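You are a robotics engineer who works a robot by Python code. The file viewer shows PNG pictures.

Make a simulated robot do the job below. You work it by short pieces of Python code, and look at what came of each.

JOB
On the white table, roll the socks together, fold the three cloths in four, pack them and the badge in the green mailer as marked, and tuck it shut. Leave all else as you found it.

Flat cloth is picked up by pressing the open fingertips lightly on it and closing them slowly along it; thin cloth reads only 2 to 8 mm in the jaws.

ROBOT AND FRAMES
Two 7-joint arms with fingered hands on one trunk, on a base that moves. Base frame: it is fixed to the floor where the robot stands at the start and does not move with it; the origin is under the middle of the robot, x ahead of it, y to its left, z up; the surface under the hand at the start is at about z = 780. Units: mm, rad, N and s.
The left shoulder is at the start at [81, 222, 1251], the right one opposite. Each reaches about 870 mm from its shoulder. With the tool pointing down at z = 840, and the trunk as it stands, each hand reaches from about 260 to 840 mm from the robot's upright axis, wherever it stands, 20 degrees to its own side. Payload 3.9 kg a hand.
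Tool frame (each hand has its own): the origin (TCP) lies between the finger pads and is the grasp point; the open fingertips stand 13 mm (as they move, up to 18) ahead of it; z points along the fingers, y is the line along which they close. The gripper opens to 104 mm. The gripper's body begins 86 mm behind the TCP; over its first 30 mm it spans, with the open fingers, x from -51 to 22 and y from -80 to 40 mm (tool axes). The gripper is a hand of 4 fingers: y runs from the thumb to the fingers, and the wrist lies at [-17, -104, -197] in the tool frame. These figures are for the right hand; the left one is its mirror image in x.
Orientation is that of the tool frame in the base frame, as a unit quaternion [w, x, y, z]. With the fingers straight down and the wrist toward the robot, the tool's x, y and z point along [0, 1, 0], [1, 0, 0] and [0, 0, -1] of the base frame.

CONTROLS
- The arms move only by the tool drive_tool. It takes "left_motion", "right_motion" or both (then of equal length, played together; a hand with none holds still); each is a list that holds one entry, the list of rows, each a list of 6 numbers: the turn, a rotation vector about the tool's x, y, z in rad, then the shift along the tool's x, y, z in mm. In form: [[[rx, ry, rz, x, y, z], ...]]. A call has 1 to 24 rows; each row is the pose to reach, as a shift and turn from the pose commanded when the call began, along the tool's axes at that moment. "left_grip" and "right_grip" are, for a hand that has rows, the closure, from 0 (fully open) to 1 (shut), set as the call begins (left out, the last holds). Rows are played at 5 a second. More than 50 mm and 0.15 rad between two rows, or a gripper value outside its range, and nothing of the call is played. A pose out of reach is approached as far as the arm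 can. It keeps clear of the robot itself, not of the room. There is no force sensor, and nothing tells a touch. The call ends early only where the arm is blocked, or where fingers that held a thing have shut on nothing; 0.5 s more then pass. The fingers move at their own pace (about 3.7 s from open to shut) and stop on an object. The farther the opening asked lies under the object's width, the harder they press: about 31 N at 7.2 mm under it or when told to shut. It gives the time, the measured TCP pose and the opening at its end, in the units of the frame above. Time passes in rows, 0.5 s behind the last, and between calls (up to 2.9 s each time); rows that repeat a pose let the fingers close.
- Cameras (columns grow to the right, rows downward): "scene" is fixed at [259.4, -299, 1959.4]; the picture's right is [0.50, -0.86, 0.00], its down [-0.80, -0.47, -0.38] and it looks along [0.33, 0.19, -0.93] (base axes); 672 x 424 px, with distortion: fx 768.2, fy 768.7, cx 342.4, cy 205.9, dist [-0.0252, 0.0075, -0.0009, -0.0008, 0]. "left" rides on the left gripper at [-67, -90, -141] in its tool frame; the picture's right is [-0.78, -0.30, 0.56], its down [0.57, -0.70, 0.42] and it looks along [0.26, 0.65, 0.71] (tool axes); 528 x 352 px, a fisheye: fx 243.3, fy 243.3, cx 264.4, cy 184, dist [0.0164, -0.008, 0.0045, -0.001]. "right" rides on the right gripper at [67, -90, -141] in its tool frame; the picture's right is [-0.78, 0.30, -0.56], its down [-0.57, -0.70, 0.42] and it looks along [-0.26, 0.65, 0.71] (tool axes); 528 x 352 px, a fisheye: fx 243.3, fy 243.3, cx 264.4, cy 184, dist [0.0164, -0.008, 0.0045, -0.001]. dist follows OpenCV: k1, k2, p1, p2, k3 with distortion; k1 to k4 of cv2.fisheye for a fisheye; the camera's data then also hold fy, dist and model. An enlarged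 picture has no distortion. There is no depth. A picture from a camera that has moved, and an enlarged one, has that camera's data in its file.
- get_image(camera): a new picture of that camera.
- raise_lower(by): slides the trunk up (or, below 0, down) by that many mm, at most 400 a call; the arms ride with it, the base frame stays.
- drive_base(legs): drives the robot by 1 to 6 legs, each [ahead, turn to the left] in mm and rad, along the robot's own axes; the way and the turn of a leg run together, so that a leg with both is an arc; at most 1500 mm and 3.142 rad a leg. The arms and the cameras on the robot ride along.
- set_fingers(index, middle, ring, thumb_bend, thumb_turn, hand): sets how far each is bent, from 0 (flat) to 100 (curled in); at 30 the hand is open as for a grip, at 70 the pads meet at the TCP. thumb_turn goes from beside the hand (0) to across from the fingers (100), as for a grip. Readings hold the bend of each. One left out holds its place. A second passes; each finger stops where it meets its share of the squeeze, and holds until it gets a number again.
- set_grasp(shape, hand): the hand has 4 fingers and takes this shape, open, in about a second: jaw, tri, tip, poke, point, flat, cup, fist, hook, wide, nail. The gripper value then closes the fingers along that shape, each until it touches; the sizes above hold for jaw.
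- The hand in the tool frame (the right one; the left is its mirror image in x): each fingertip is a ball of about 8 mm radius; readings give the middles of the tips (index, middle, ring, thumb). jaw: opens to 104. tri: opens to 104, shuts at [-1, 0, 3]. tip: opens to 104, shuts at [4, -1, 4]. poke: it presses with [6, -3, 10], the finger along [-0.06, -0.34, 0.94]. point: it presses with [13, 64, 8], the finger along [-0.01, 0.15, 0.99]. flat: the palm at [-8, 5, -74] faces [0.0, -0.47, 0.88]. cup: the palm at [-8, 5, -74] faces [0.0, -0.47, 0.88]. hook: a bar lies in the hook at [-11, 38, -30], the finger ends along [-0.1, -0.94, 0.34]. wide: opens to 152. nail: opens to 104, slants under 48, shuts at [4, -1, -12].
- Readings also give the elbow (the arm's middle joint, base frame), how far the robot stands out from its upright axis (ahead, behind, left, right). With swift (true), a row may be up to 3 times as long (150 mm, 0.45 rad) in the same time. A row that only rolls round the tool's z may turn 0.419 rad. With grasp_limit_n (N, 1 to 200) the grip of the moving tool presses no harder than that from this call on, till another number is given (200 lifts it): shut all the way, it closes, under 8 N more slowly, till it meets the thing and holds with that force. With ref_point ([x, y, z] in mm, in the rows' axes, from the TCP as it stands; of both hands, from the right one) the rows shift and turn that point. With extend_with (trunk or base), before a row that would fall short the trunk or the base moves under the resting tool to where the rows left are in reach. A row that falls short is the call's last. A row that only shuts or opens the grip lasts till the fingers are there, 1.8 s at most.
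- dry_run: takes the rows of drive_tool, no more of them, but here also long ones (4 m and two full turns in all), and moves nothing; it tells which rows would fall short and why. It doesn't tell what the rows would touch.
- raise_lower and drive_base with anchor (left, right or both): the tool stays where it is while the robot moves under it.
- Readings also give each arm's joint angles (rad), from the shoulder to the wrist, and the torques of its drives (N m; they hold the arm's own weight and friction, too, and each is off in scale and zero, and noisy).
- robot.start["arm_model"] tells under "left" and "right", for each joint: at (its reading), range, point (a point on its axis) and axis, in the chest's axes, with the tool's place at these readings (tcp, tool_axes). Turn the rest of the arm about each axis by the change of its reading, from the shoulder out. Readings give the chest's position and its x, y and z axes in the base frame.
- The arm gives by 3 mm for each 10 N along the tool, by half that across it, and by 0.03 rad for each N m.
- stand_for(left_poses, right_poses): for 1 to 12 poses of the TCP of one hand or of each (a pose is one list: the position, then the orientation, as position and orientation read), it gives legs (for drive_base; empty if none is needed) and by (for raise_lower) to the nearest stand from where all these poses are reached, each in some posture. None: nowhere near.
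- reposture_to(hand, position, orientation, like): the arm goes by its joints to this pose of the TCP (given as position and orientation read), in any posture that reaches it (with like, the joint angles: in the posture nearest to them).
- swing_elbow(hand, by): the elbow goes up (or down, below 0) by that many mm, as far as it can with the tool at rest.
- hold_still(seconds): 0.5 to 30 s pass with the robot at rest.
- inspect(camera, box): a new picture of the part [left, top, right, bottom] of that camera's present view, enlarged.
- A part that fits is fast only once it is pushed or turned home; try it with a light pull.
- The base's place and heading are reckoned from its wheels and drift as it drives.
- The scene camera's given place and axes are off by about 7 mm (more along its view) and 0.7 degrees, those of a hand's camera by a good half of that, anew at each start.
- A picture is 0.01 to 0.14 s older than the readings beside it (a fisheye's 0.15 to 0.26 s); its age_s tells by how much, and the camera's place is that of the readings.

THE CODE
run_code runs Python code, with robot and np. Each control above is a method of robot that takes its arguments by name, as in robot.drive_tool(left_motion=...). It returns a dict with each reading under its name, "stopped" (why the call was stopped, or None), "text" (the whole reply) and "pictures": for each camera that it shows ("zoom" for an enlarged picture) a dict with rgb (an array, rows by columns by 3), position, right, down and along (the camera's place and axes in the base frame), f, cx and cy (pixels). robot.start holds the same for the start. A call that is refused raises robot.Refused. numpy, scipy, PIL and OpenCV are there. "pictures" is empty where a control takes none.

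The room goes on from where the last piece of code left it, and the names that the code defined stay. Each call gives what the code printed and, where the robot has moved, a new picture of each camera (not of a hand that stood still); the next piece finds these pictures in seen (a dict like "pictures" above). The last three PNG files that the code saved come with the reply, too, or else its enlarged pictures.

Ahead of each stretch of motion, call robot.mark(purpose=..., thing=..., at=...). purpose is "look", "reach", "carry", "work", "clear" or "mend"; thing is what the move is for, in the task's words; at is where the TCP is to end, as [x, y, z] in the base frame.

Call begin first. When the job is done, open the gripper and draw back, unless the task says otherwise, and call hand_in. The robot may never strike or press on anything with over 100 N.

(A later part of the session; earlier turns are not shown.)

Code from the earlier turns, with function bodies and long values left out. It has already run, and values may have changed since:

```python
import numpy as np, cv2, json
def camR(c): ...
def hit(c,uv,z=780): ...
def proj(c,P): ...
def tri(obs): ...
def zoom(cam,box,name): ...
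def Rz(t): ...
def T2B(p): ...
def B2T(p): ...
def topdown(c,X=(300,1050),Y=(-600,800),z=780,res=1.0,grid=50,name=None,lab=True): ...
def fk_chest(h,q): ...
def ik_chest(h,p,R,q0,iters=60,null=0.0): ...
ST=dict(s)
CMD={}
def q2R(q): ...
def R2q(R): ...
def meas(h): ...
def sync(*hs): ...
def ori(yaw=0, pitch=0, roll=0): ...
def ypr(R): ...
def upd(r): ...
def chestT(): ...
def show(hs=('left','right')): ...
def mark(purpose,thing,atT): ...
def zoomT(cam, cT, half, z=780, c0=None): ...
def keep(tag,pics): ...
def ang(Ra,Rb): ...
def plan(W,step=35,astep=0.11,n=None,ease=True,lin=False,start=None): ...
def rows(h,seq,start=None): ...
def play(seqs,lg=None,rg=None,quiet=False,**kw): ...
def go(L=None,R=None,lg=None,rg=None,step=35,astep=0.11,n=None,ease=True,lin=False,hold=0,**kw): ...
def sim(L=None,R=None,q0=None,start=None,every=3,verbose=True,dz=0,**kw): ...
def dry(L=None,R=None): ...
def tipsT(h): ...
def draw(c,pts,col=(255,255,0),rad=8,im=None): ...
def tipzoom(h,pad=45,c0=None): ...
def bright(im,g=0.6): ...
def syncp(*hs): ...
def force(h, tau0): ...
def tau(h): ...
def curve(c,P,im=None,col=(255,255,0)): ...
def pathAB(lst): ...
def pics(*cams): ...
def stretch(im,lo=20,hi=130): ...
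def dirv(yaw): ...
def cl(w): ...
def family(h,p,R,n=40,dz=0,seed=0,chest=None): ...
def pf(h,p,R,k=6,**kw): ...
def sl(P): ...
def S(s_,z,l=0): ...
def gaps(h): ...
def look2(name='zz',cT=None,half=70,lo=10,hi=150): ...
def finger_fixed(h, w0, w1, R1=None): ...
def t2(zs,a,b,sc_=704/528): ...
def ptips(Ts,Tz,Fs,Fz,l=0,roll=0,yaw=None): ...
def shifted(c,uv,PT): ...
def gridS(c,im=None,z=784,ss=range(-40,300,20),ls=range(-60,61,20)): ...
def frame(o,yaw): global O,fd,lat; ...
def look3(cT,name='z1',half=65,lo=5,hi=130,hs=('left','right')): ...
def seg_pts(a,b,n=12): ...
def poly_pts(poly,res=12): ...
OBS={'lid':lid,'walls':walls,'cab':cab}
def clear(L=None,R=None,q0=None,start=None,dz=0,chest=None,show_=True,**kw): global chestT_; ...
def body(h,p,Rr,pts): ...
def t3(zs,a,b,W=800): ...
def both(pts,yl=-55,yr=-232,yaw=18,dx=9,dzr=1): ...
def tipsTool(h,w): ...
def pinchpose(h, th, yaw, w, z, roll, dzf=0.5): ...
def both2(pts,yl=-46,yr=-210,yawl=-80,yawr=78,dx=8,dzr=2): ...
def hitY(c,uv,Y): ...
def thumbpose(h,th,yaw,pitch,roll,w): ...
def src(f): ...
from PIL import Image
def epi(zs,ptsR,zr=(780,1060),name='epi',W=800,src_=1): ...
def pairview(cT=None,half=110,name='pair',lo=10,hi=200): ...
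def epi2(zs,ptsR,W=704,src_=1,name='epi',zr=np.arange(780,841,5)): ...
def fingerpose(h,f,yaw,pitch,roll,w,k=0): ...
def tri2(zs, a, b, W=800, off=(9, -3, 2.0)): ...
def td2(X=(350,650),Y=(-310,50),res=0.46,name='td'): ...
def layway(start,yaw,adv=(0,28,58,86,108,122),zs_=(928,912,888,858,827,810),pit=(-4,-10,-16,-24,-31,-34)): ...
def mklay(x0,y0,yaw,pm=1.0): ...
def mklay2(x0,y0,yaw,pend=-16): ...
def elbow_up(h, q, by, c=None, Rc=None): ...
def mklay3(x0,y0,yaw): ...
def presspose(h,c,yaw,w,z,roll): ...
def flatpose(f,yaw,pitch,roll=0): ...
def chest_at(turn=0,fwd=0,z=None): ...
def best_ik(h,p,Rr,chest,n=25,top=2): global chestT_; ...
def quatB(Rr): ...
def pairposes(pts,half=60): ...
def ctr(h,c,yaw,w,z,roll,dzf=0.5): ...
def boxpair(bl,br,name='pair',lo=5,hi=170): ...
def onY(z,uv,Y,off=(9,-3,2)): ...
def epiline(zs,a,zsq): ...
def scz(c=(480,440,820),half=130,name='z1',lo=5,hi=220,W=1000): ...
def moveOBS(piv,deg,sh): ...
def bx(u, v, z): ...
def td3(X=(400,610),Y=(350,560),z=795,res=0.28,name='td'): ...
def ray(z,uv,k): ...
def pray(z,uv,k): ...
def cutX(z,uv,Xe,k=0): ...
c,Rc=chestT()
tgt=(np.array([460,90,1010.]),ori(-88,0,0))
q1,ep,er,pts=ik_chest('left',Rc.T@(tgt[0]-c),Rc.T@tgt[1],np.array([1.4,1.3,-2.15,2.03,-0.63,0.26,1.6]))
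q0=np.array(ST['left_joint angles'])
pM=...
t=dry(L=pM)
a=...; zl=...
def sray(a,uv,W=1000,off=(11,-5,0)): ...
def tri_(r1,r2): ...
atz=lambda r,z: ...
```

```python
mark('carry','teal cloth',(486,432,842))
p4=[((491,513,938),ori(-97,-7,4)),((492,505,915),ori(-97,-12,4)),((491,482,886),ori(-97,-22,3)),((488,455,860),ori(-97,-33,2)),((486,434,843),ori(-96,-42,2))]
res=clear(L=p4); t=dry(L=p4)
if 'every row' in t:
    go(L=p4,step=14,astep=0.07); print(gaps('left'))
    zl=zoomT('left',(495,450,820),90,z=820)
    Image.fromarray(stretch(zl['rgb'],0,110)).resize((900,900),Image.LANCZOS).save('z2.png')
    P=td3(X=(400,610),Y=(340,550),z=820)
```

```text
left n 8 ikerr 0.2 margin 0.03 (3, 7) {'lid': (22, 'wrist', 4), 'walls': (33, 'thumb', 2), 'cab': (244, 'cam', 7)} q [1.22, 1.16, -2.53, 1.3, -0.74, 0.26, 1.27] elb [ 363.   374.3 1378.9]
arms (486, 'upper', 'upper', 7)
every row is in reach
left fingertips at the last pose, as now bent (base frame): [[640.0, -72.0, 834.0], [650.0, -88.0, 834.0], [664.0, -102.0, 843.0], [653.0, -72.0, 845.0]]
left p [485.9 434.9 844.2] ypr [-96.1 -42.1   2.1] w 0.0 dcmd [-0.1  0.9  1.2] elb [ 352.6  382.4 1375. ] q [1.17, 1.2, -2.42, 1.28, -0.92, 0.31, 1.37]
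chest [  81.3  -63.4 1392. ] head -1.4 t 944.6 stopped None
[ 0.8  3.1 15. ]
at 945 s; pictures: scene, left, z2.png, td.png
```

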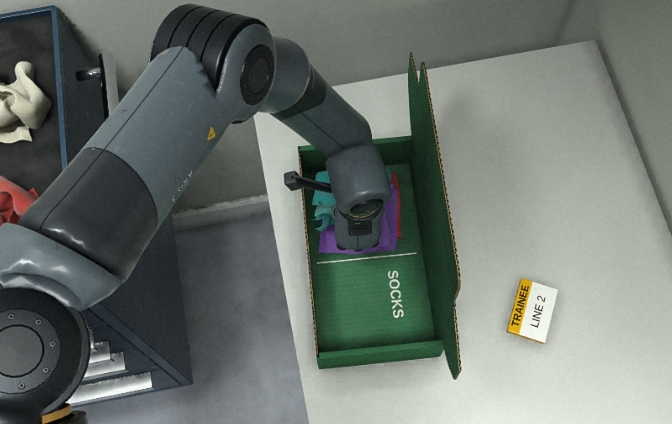

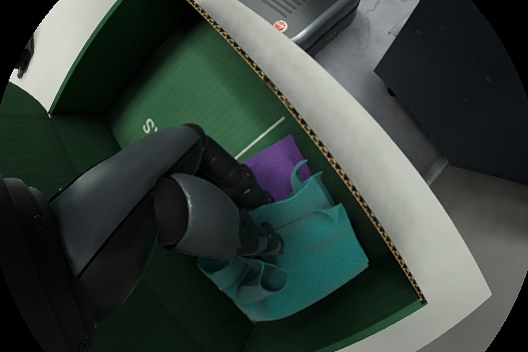

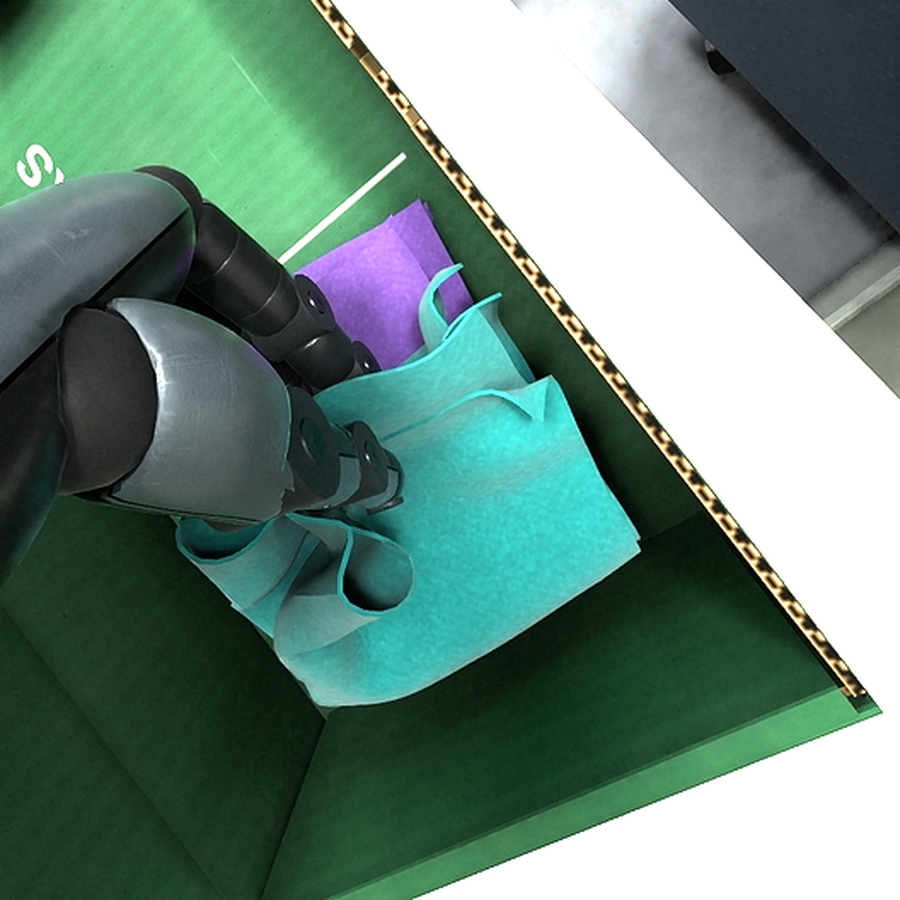

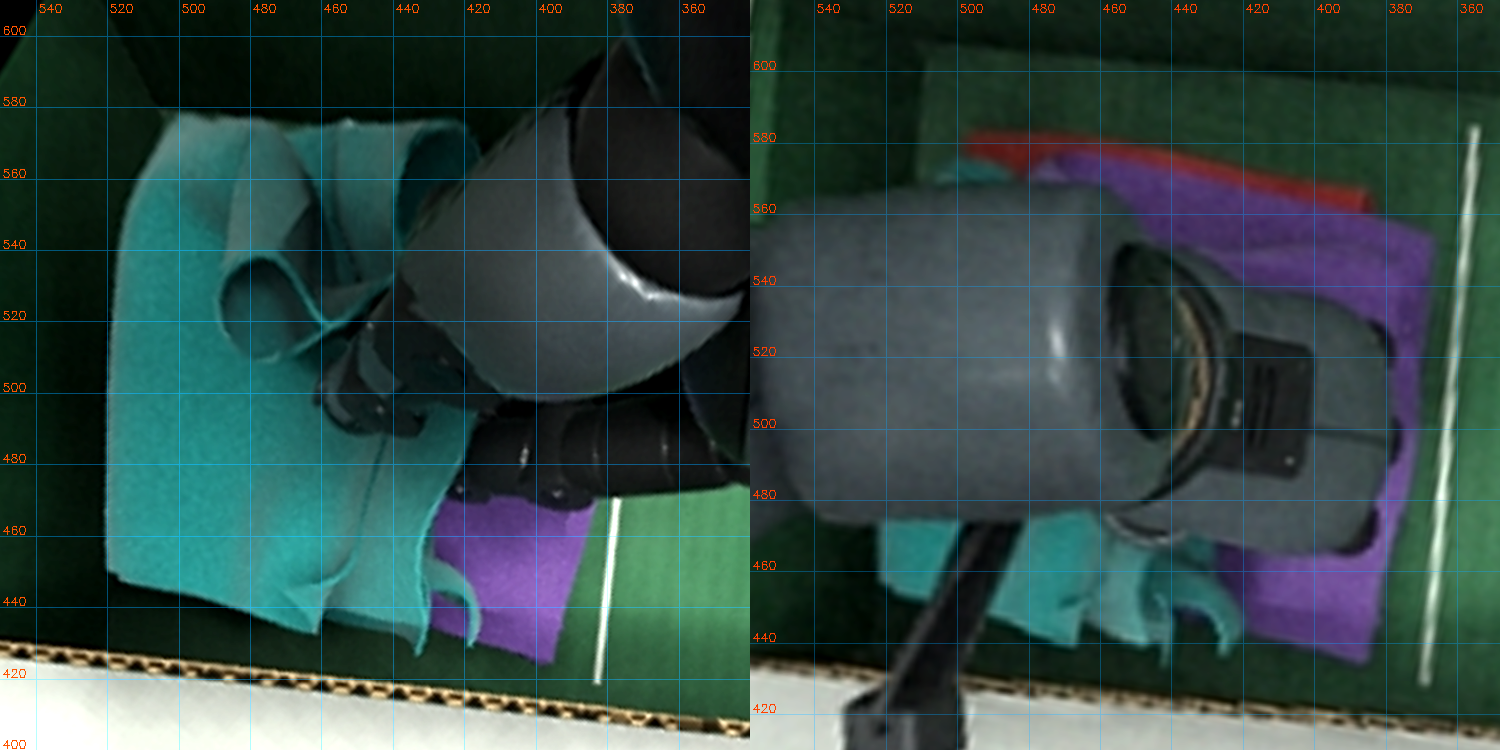

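```python
p5=[((488,412,834),ori(-94,-47,2))]
res=clear(L=p5)
go(L=p5,step=8,astep=0.05); print(gaps('left'),tipsT('left').round(0).tolist())
zl=zoomT('left',(495,450,820),90,z=820)
Image.fromarray(stretch(zl['rgb'],0,110)).resize((900,900),Image.LANCZOS).save('z2.png')
P=td3(X=(400,610),Y=(340,550),z=820)
```

```text
left n 1 ikerr 0.0 margin 0.04 (3, 0) {'lid': (19, 'wrist', 0), 'walls': (54, 'palm', 0), 'cab': (242, 'cam', 0)} q [1.25, 1.05, -2.53, 1.27, -1.16, 0.3, 1.81] elb [ 385.7  351.2 1370.1]
arms (481, 'upper', 'upper', 0)
left p [487.4 412.9 834.8] ypr [-94.  -47.2   1.8] w 0.0 dcmd [-0.6  0.9  0.8] elb [ 384.3  353.  1369.9] q [1.24, 1.05, -2.5, 1.27, -1.2, 0.31, 1.83]
chest [  81.1  -63.2 1391.9] head -1.4 t 946.0 stopped None
[ 0.8  3.1 15. ] [[480.0, 411.0, 824.0], [499.0, 409.0, 824.0], [517.0, 410.0, 833.0], [488.0, 420.0, 836.0]]
at 946 s; pictures: scene, left, z2.png, td.png
```

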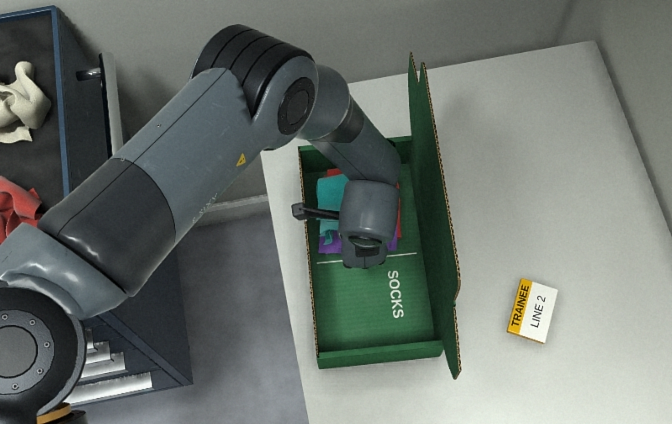

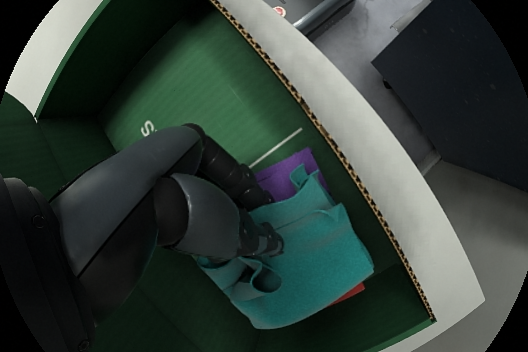

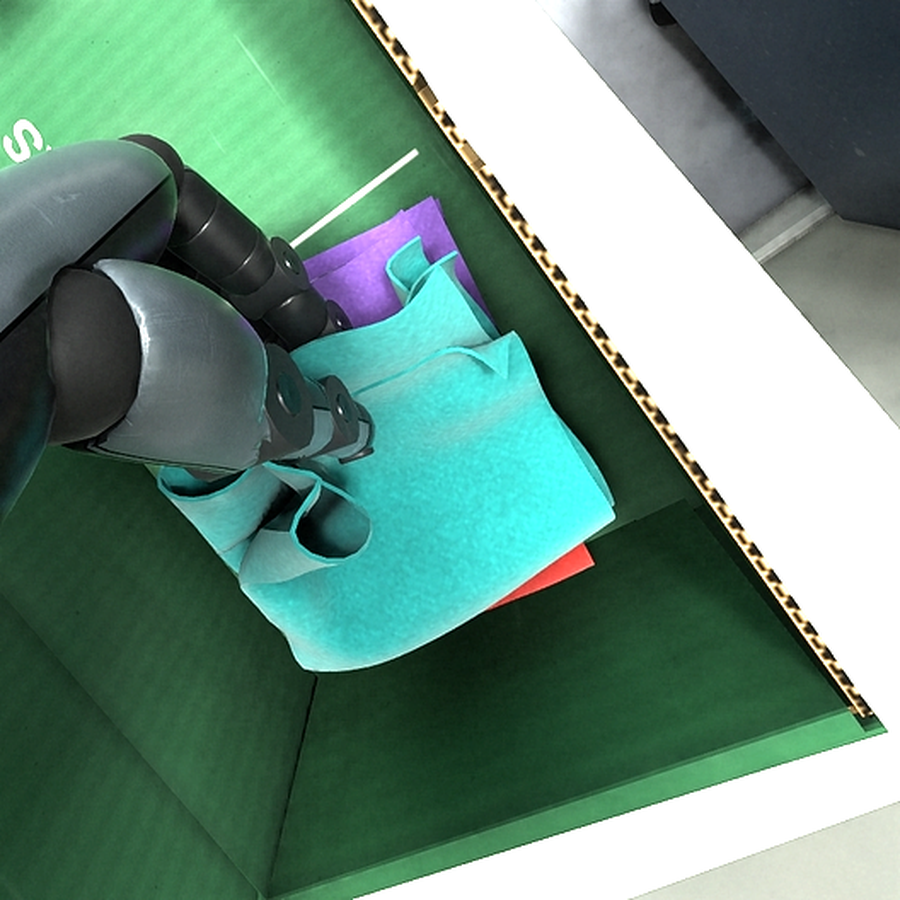

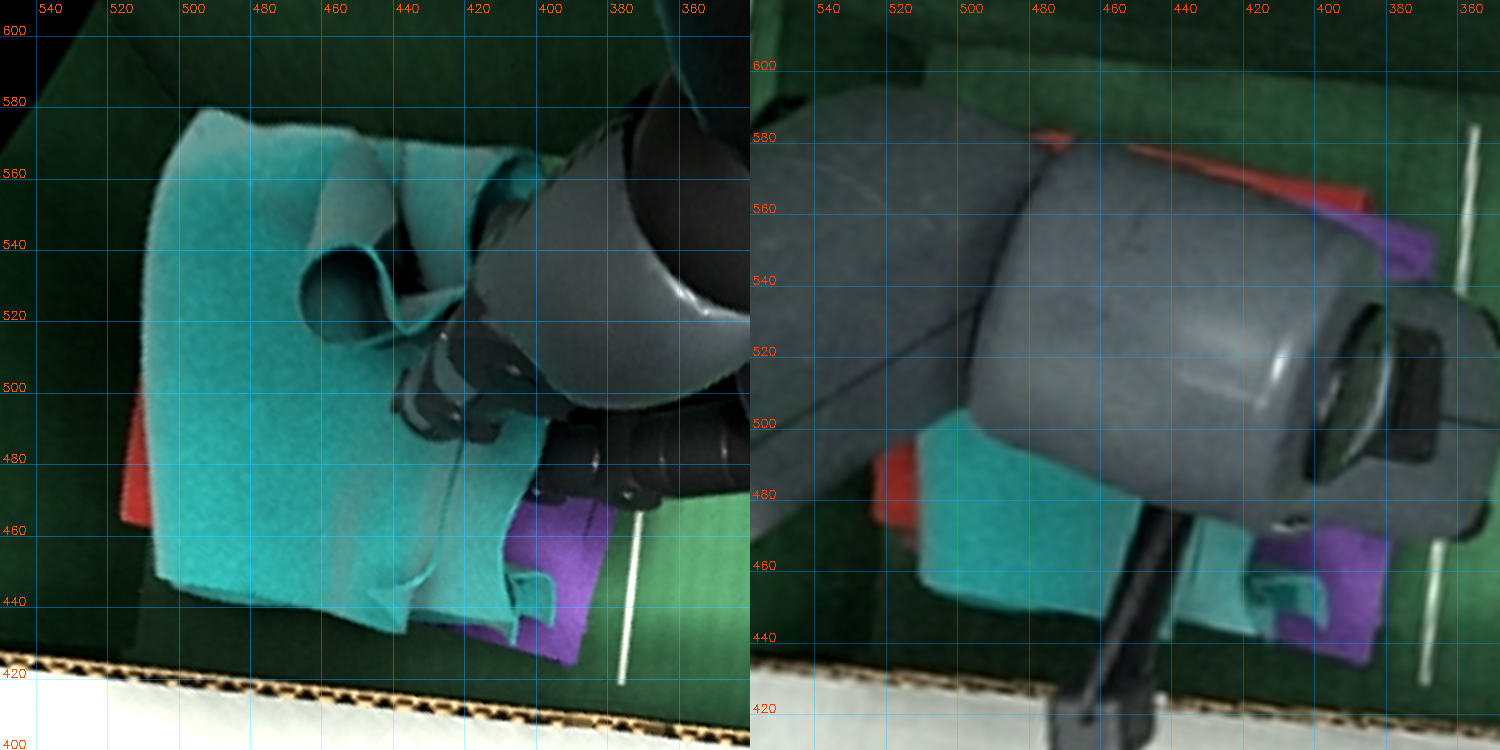

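```python
mark('clear','teal cloth',(470,350,925))
seq=[fingerpose('left',(478,404,817),-94,-47,2,w) for w in (0,5,10,16,22)]
d0=CMD['left'][0]-seq[0][0]
seq=[(p+d0+[0,0,0.5*i],Rr) for i,(p,Rr) in enumerate(seq)]
out=[((485,394,858),ori(-93,-45,2)),((478,366,880),ori(-91,-38,3)),((470,350,925),ori(-88,-18,3))]
clear(L=[seq[-1]]+out)
play({'left':seq[1:]+[seq[-1]]},lg=cl(24),quiet=True)
go(L=out,step=16,astep=0.09)
a=scz((500,450,810),105,name='z1',lo=5,hi=200)
zl=zoomT('left',(490,440,820),90,z=820)
Image.fromarray(stretch(zl['rgb'],0,110)).resize((900,900),Image.LANCZOS).save('z2.png')
P=td3(X=(400,610),Y=(340,550),z=820)
```

```text
left n 7 ikerr 0.1 margin 0.05 (3, 1) {'lid': (18, 'wrist', 0), 'walls': (53, 'fing', 0), 'cab': (247, 'cam', 0)} q [1.07, 1.57, -2.07, 1.61, -0.66, 0.53, 1.09] elb [ 270.3  428.4 1418.7]
arms (484, 'upper', 'upper', 1)
left p [469.6 350.9 926.6] ypr [-88.  -18.2   3.1] w 22.8 dcmd [-0.4  0.9  1.6] elb [ 257.4  433.  1409.9] q [0.92, 1.6, -1.87, 1.61, -0.77, 0.57, 1.16]
chest [  81.3  -63.2 1390.6] head -1.4 t 949.9 stopped None
at 950 s; pictures: scene, left, z1.png, z2.png, td.png
```

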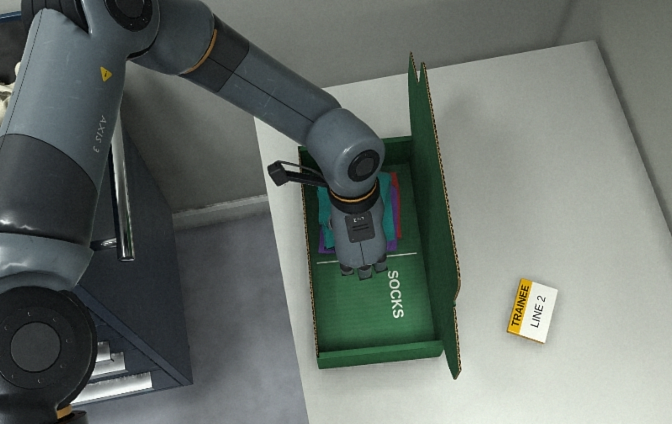

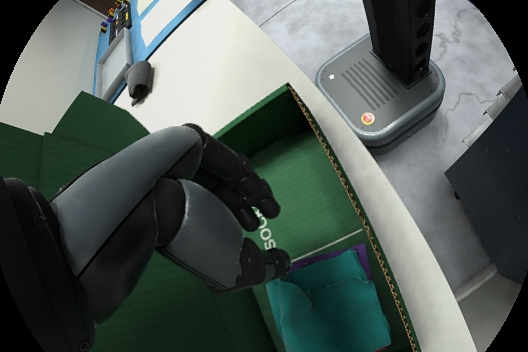

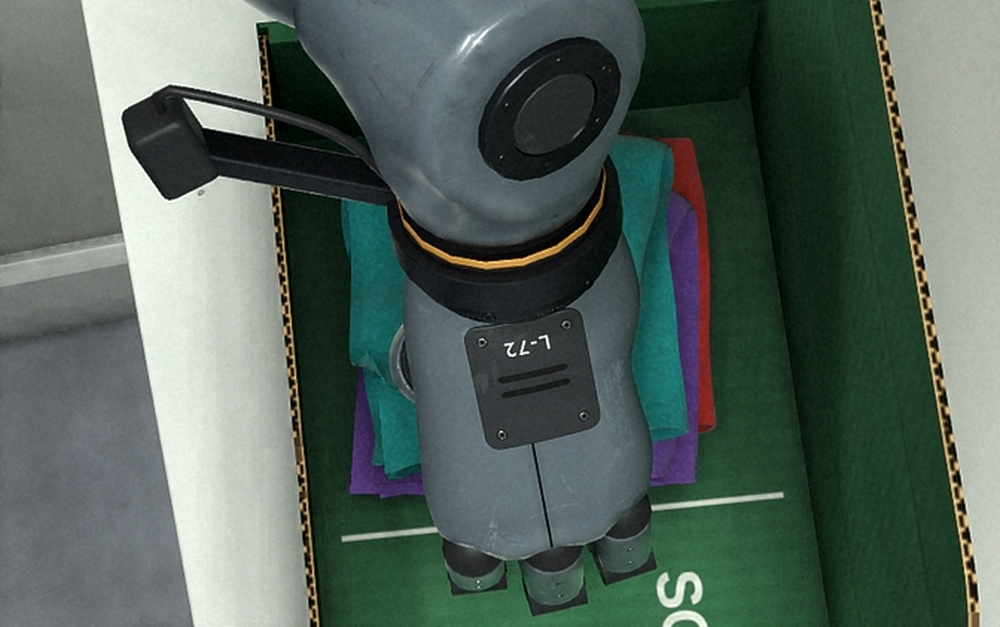

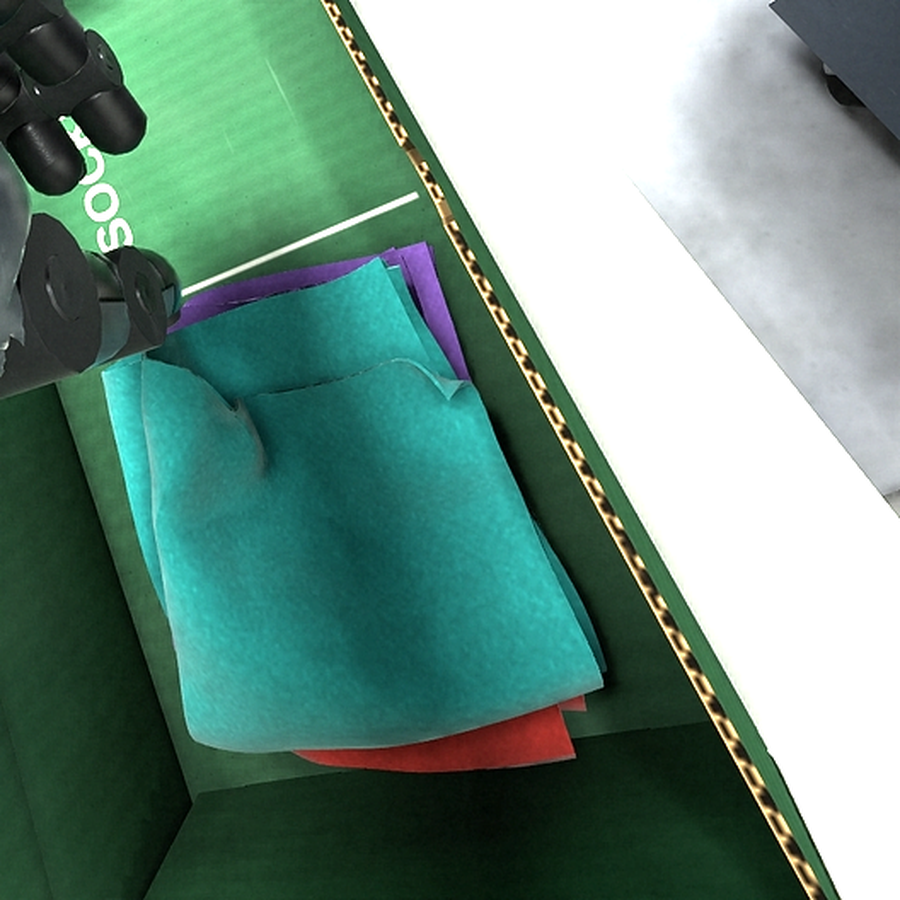

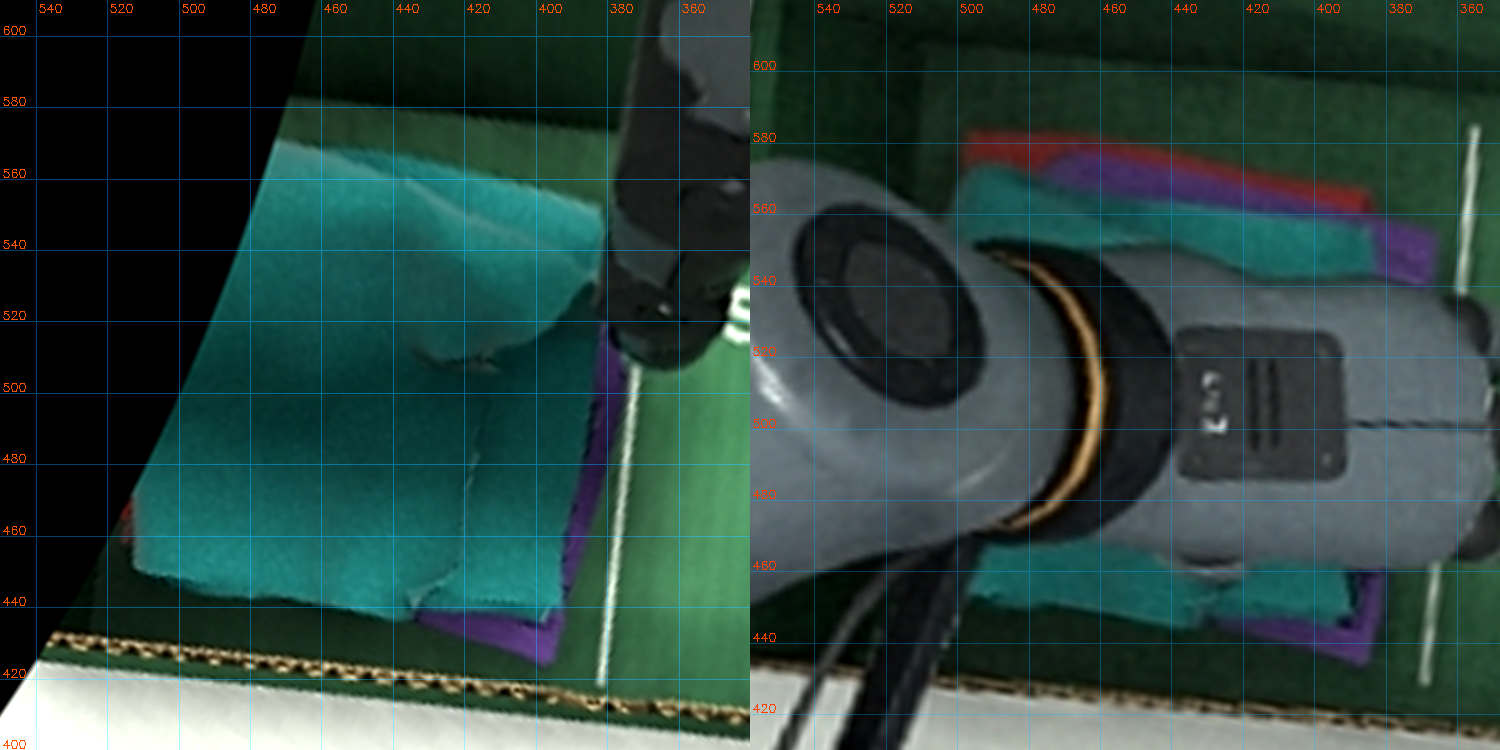

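```python
offS=(11,-5,0)
print('purple corner',tri_(sray(a,(350,493)),sray(zl,(430,242),900,(0,0,0))))
print('L3 corner',tri_(sray(a,(385,476)),sray(zl,(380,258),900,(0,0,0))))
print('B edge',tri_(sray(a,(350,362)),sray(zl,(471,382),900,(0,0,0))))
print('fold front',tri_(sray(a,(342,205)),sray(zl,(603,686),900,(0,0,0))))
print('divider end',tri_(sray(a,(342,539)),sray(zl,(416,195),900,(0,0,0))))
b=zoomT('right',(495,440,830),90,z=830); Image.fromarray(stretch(b['rgb'],5,200)).resize((900,900),Image.LANCZOS).save('z1.png')
z=zoomT('left',(490,425,820),45,z=820); Image.fromarray(stretch(z['rgb'],0,90)).resize((900,900),Image.LANCZOS).save('z2.png')
```

```text
purple corner (array([425., 397., 799.]), [0.4, 0.4])
L3 corner (array([438., 394., 822.]), [0.9, 0.9])
B edge (array([433., 433., 836.]), [0.7, 0.7])
fold front (array([438., 479., 880.]), [5.4, 5.4])
divider end (array([420., 382., 796.]), [1.0, 1.0])
at 950 s; pictures: z1.png, z2.png
```

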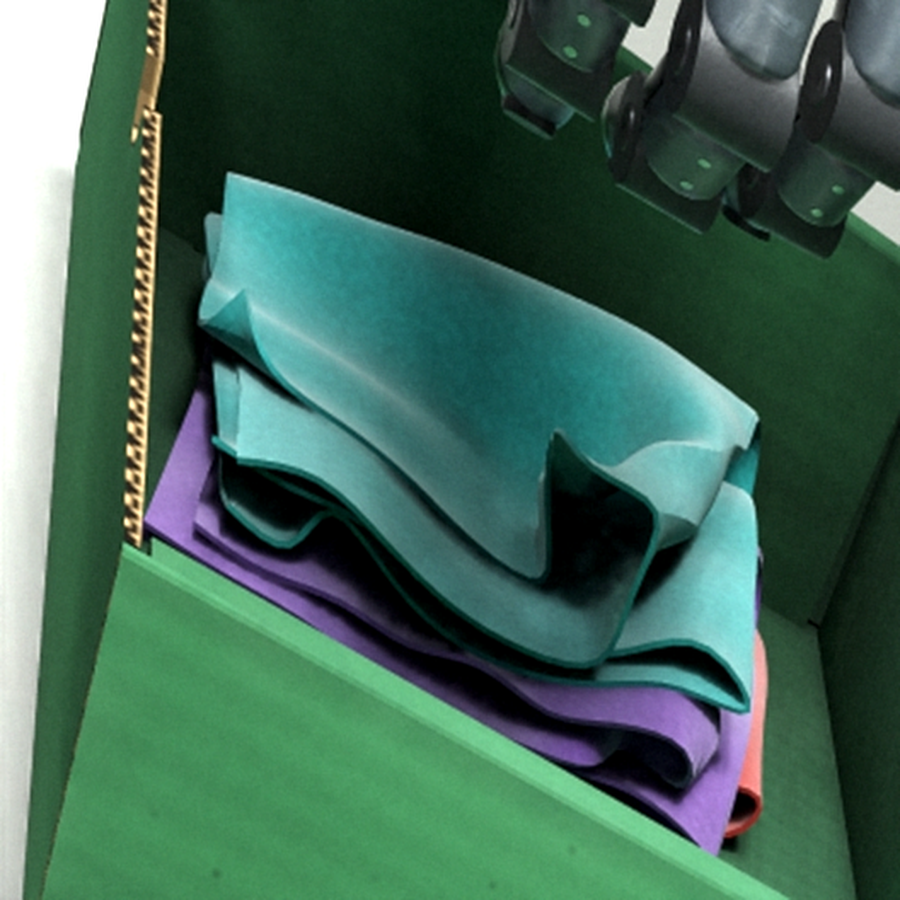

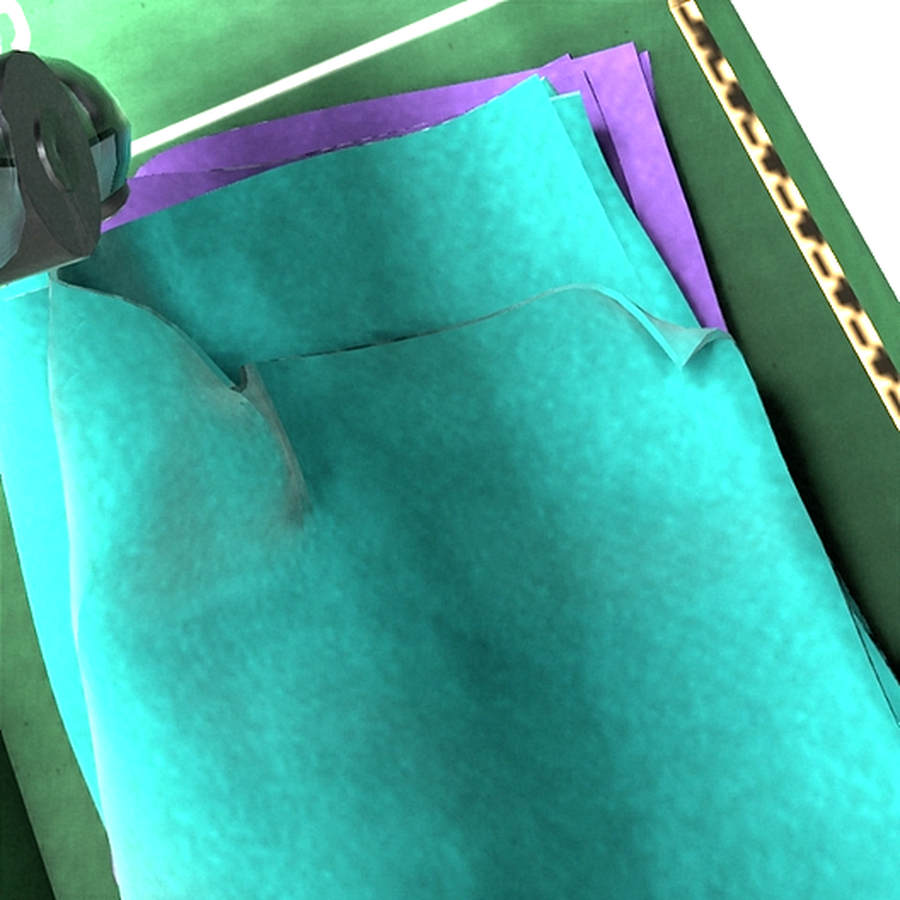

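```python
mark('work','teal cloth',(464,440,828))
F=lambda f,pt=-20:fingerpose('left',f,-92,pt,4,0)
pA=[F((460,410,900),-18),F((459,455,862)),F((458,463,832))]
res=clear(L=pA+[F((454,432,821))]); t=dry(L=pA)
go(L=pA,lg=0.98,step=22)
print(tipsT('left').round(0).tolist())
def boxlook(c=(495,440,830),h=85,name='z1'):
    P=pics('left','right'); zs=[zoomT('left',(c[0],c[1],820),h,z=820,c0=P['left']),zoomT('right',c,h,z=c[2],c0=P['right'])]
    Image.fromarray(np.hstack([cv2.resize(stretch(z['rgb'],0,hi),(800,800),interpolation=cv2.INTER_CUBIC) for z,hi in zip(zs,(110,200))])).save(name+'.png'); return zs
zs=boxlook()
```

```text
left n 7 ikerr 0.0 margin 0.71 (3, 0) {'lid': (35, 'wrist', 0), 'walls': (30, 'fing', 6), 'cab': (215, 'cam', 6)} q [0.64, 1.34, -1.8, 1.14, -0.44, 0.61, 0.66] elb [ 272.   420.4 1329.5]
arms (497, 'upper', 'upper', 6)
every row is in reach
left fingertips at the last pose, as now bent (base frame): [[642.0, -43.0, 829.0], [654.0, -59.0, 830.0], [665.0, -75.0, 835.0], [677.0, -26.0, 844.0]]
left p [465.8 469.  839.8] ypr [-91.9 -20.    3.9] w 2.1 dcmd [-1.1  0.5  1.5] elb [ 267.1  421.7 1330.2] q [0.61, 1.35, -1.75, 1.06, -0.42, 0.7, 0.62]
chest [  81.   -63.3 1390.6] head -1.4 t 952.3 stopped None
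[[459.0, 462.0, 833.0], [477.0, 461.0, 833.0], [496.0, 458.0, 839.0], [466.0, 479.0, 840.0]]
at 952 s; pictures: scene, left, z1.png
```

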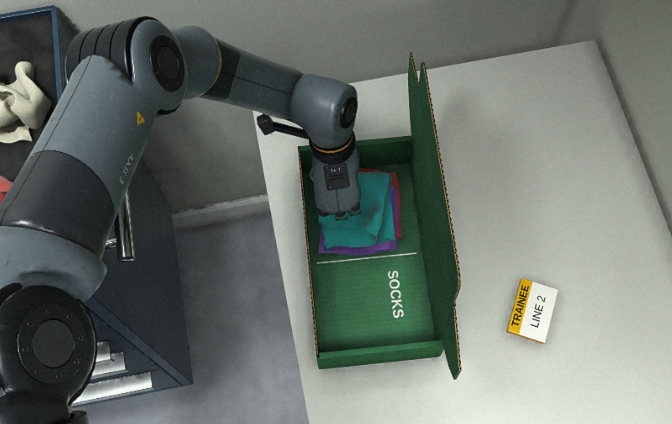

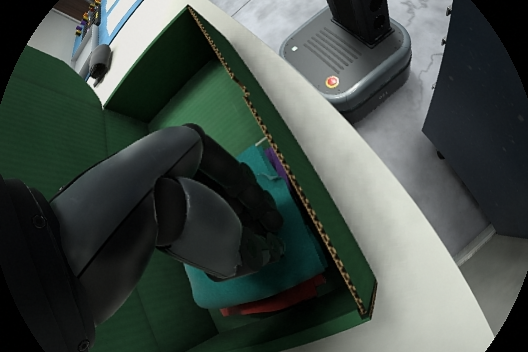

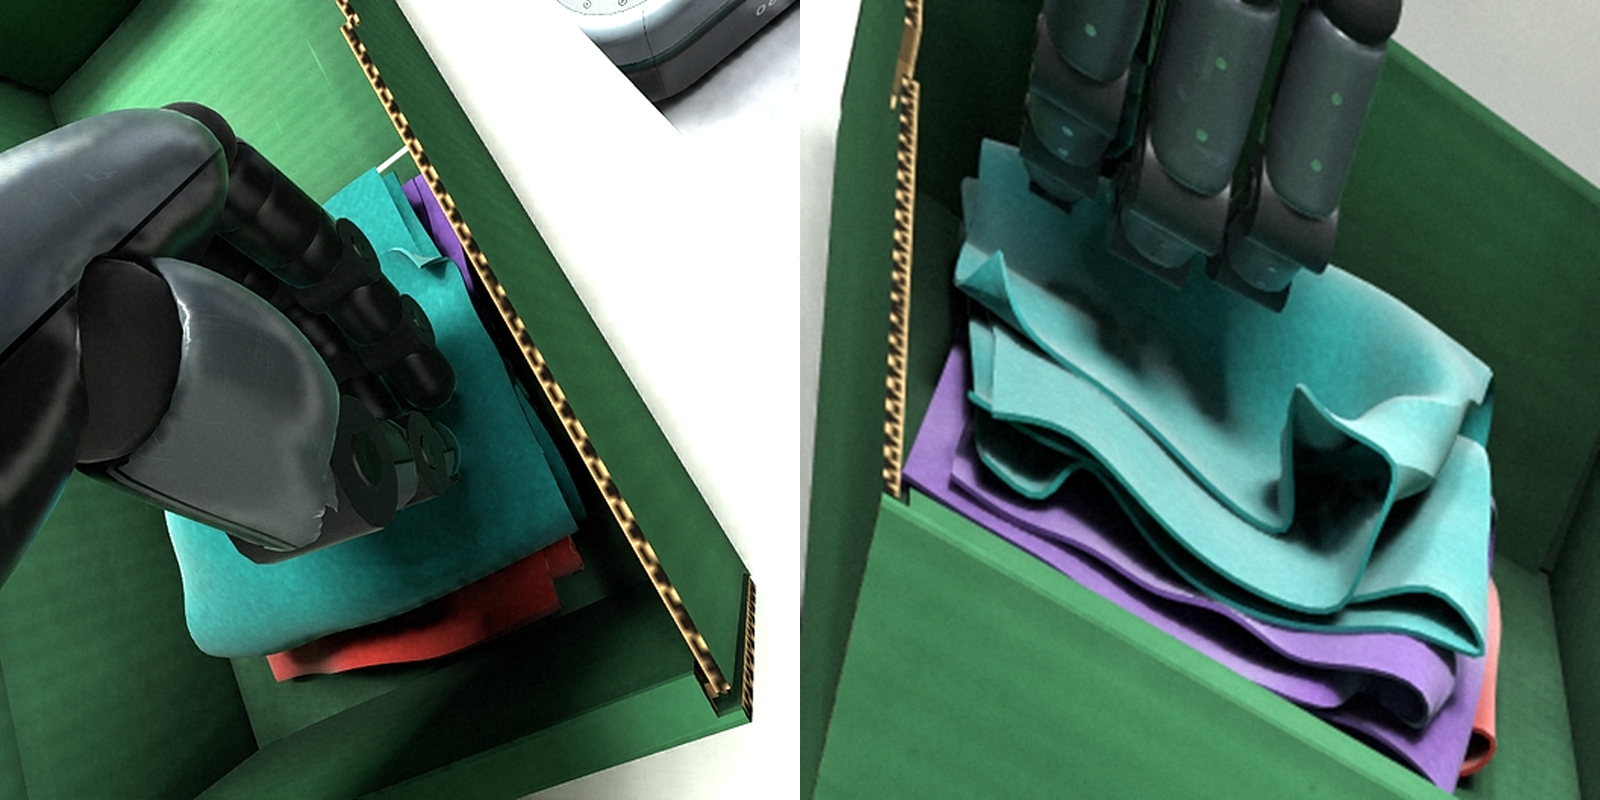

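```python
F=lambda f,pt=-20,rl=2:fingerpose('left',f,-92,pt,rl,0)
seq=[F(f) for f in [(458,463,823),(458,461,815),(457,455,813),(456,448,812),(455,441,811),(454,435,811)]]
play({'left':seq})
print(tipsT('left').round(0).tolist())
zs=boxlook()
```

```text
left p [462.7 441.4 818.9] ypr [-92.1 -20.4   2. ] w 2.1 dcmd [-0.3  0.8  1.9] elb [ 276.2  415.1 1318. ] q [0.63, 1.3, -1.78, 1.07, -0.47, 0.65, 0.7]
chest [  81.   -63.3 1390.6] head -1.4 t 953.8 stopped None
[[456.0, 435.0, 812.0], [474.0, 434.0, 812.0], [493.0, 431.0, 817.0], [463.0, 451.0, 820.0]]
at 954 s; pictures: scene, left, z1.png
```

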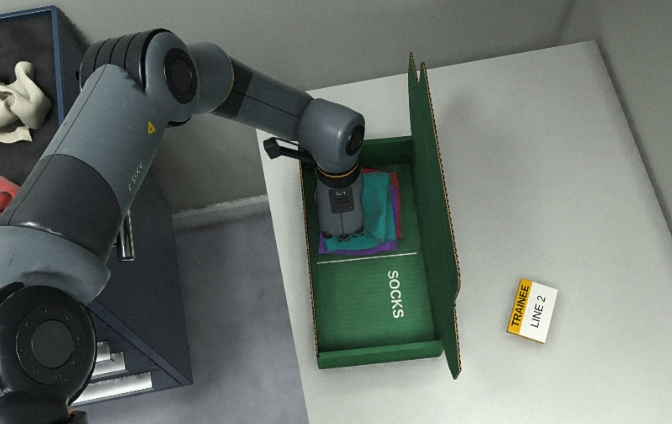

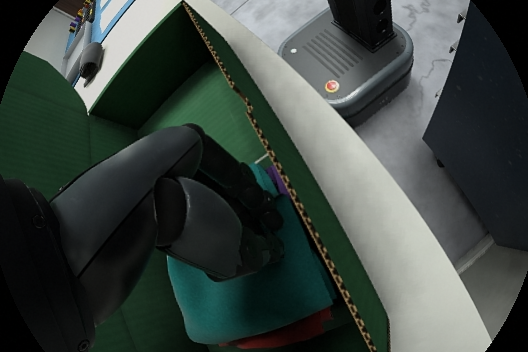

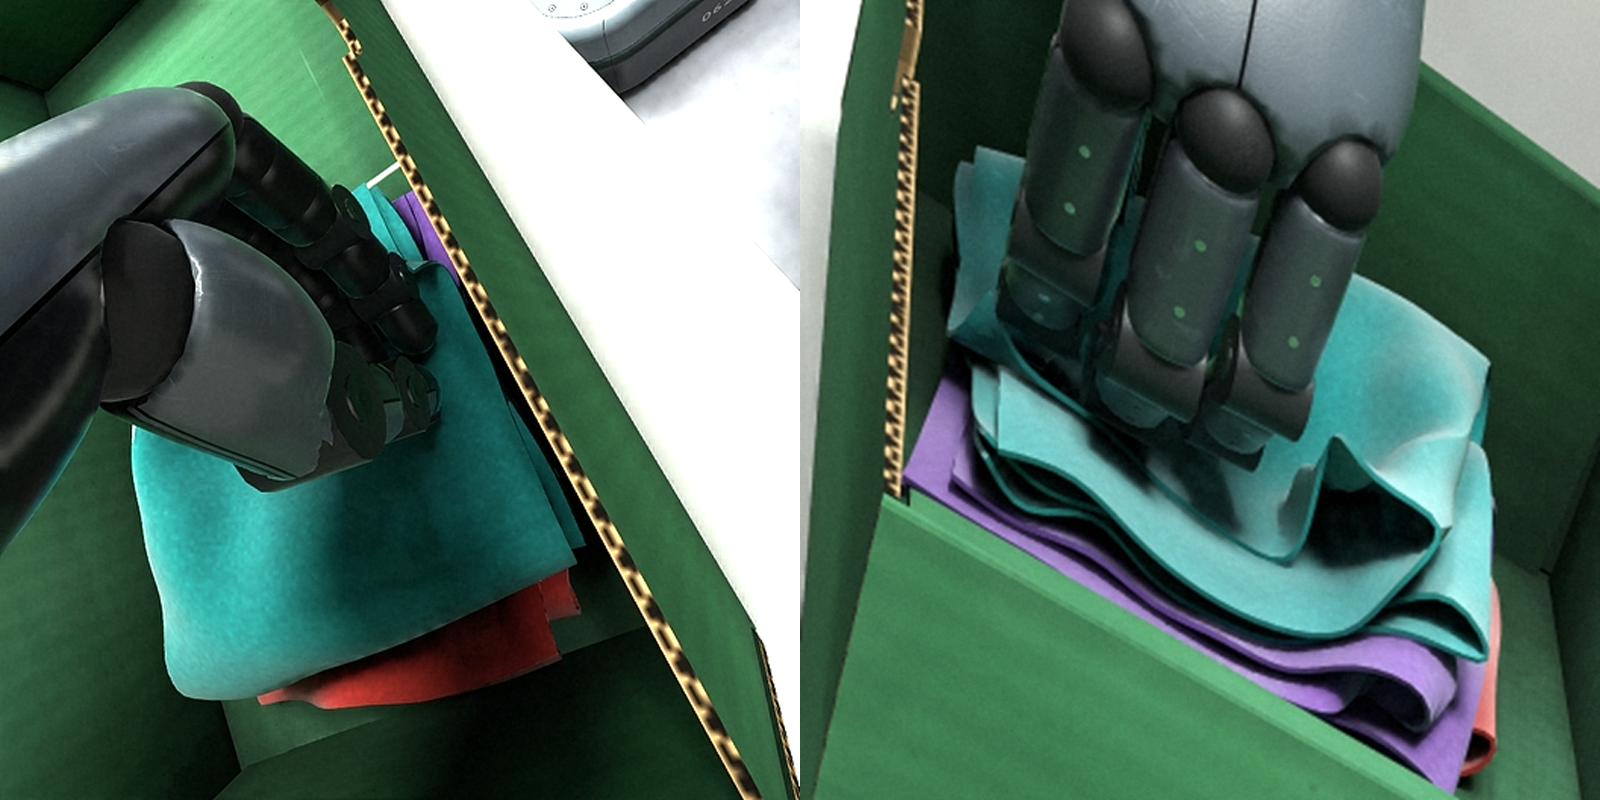

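```python
seq=[F(f) for f in [(454,433,809),(454,428,808.5),(453,424,808.5),(453,421,808.5)]]
play({'left':seq})
print(tipsT('left').round(0).tolist())
zs=boxlook()
P=td3(X=(400,610),Y=(340,550),z=815)
```

```text
left p [461.2 427.5 815.6] ypr [-92.2 -20.4   1.9] w 2.1 dcmd [-0.7  0.9  1.1] elb [ 277.7  415.2 1319. ] q [0.64, 1.3, -1.79, 1.11, -0.49, 0.62, 0.74]
chest [  81.   -63.2 1390.6] head -1.4 t 955.0 stopped None
[[454.0, 421.0, 809.0], [472.0, 421.0, 809.0], [491.0, 417.0, 814.0], [462.0, 437.0, 816.0]]
at 955 s; pictures: scene, left, z1.png, td.png
```

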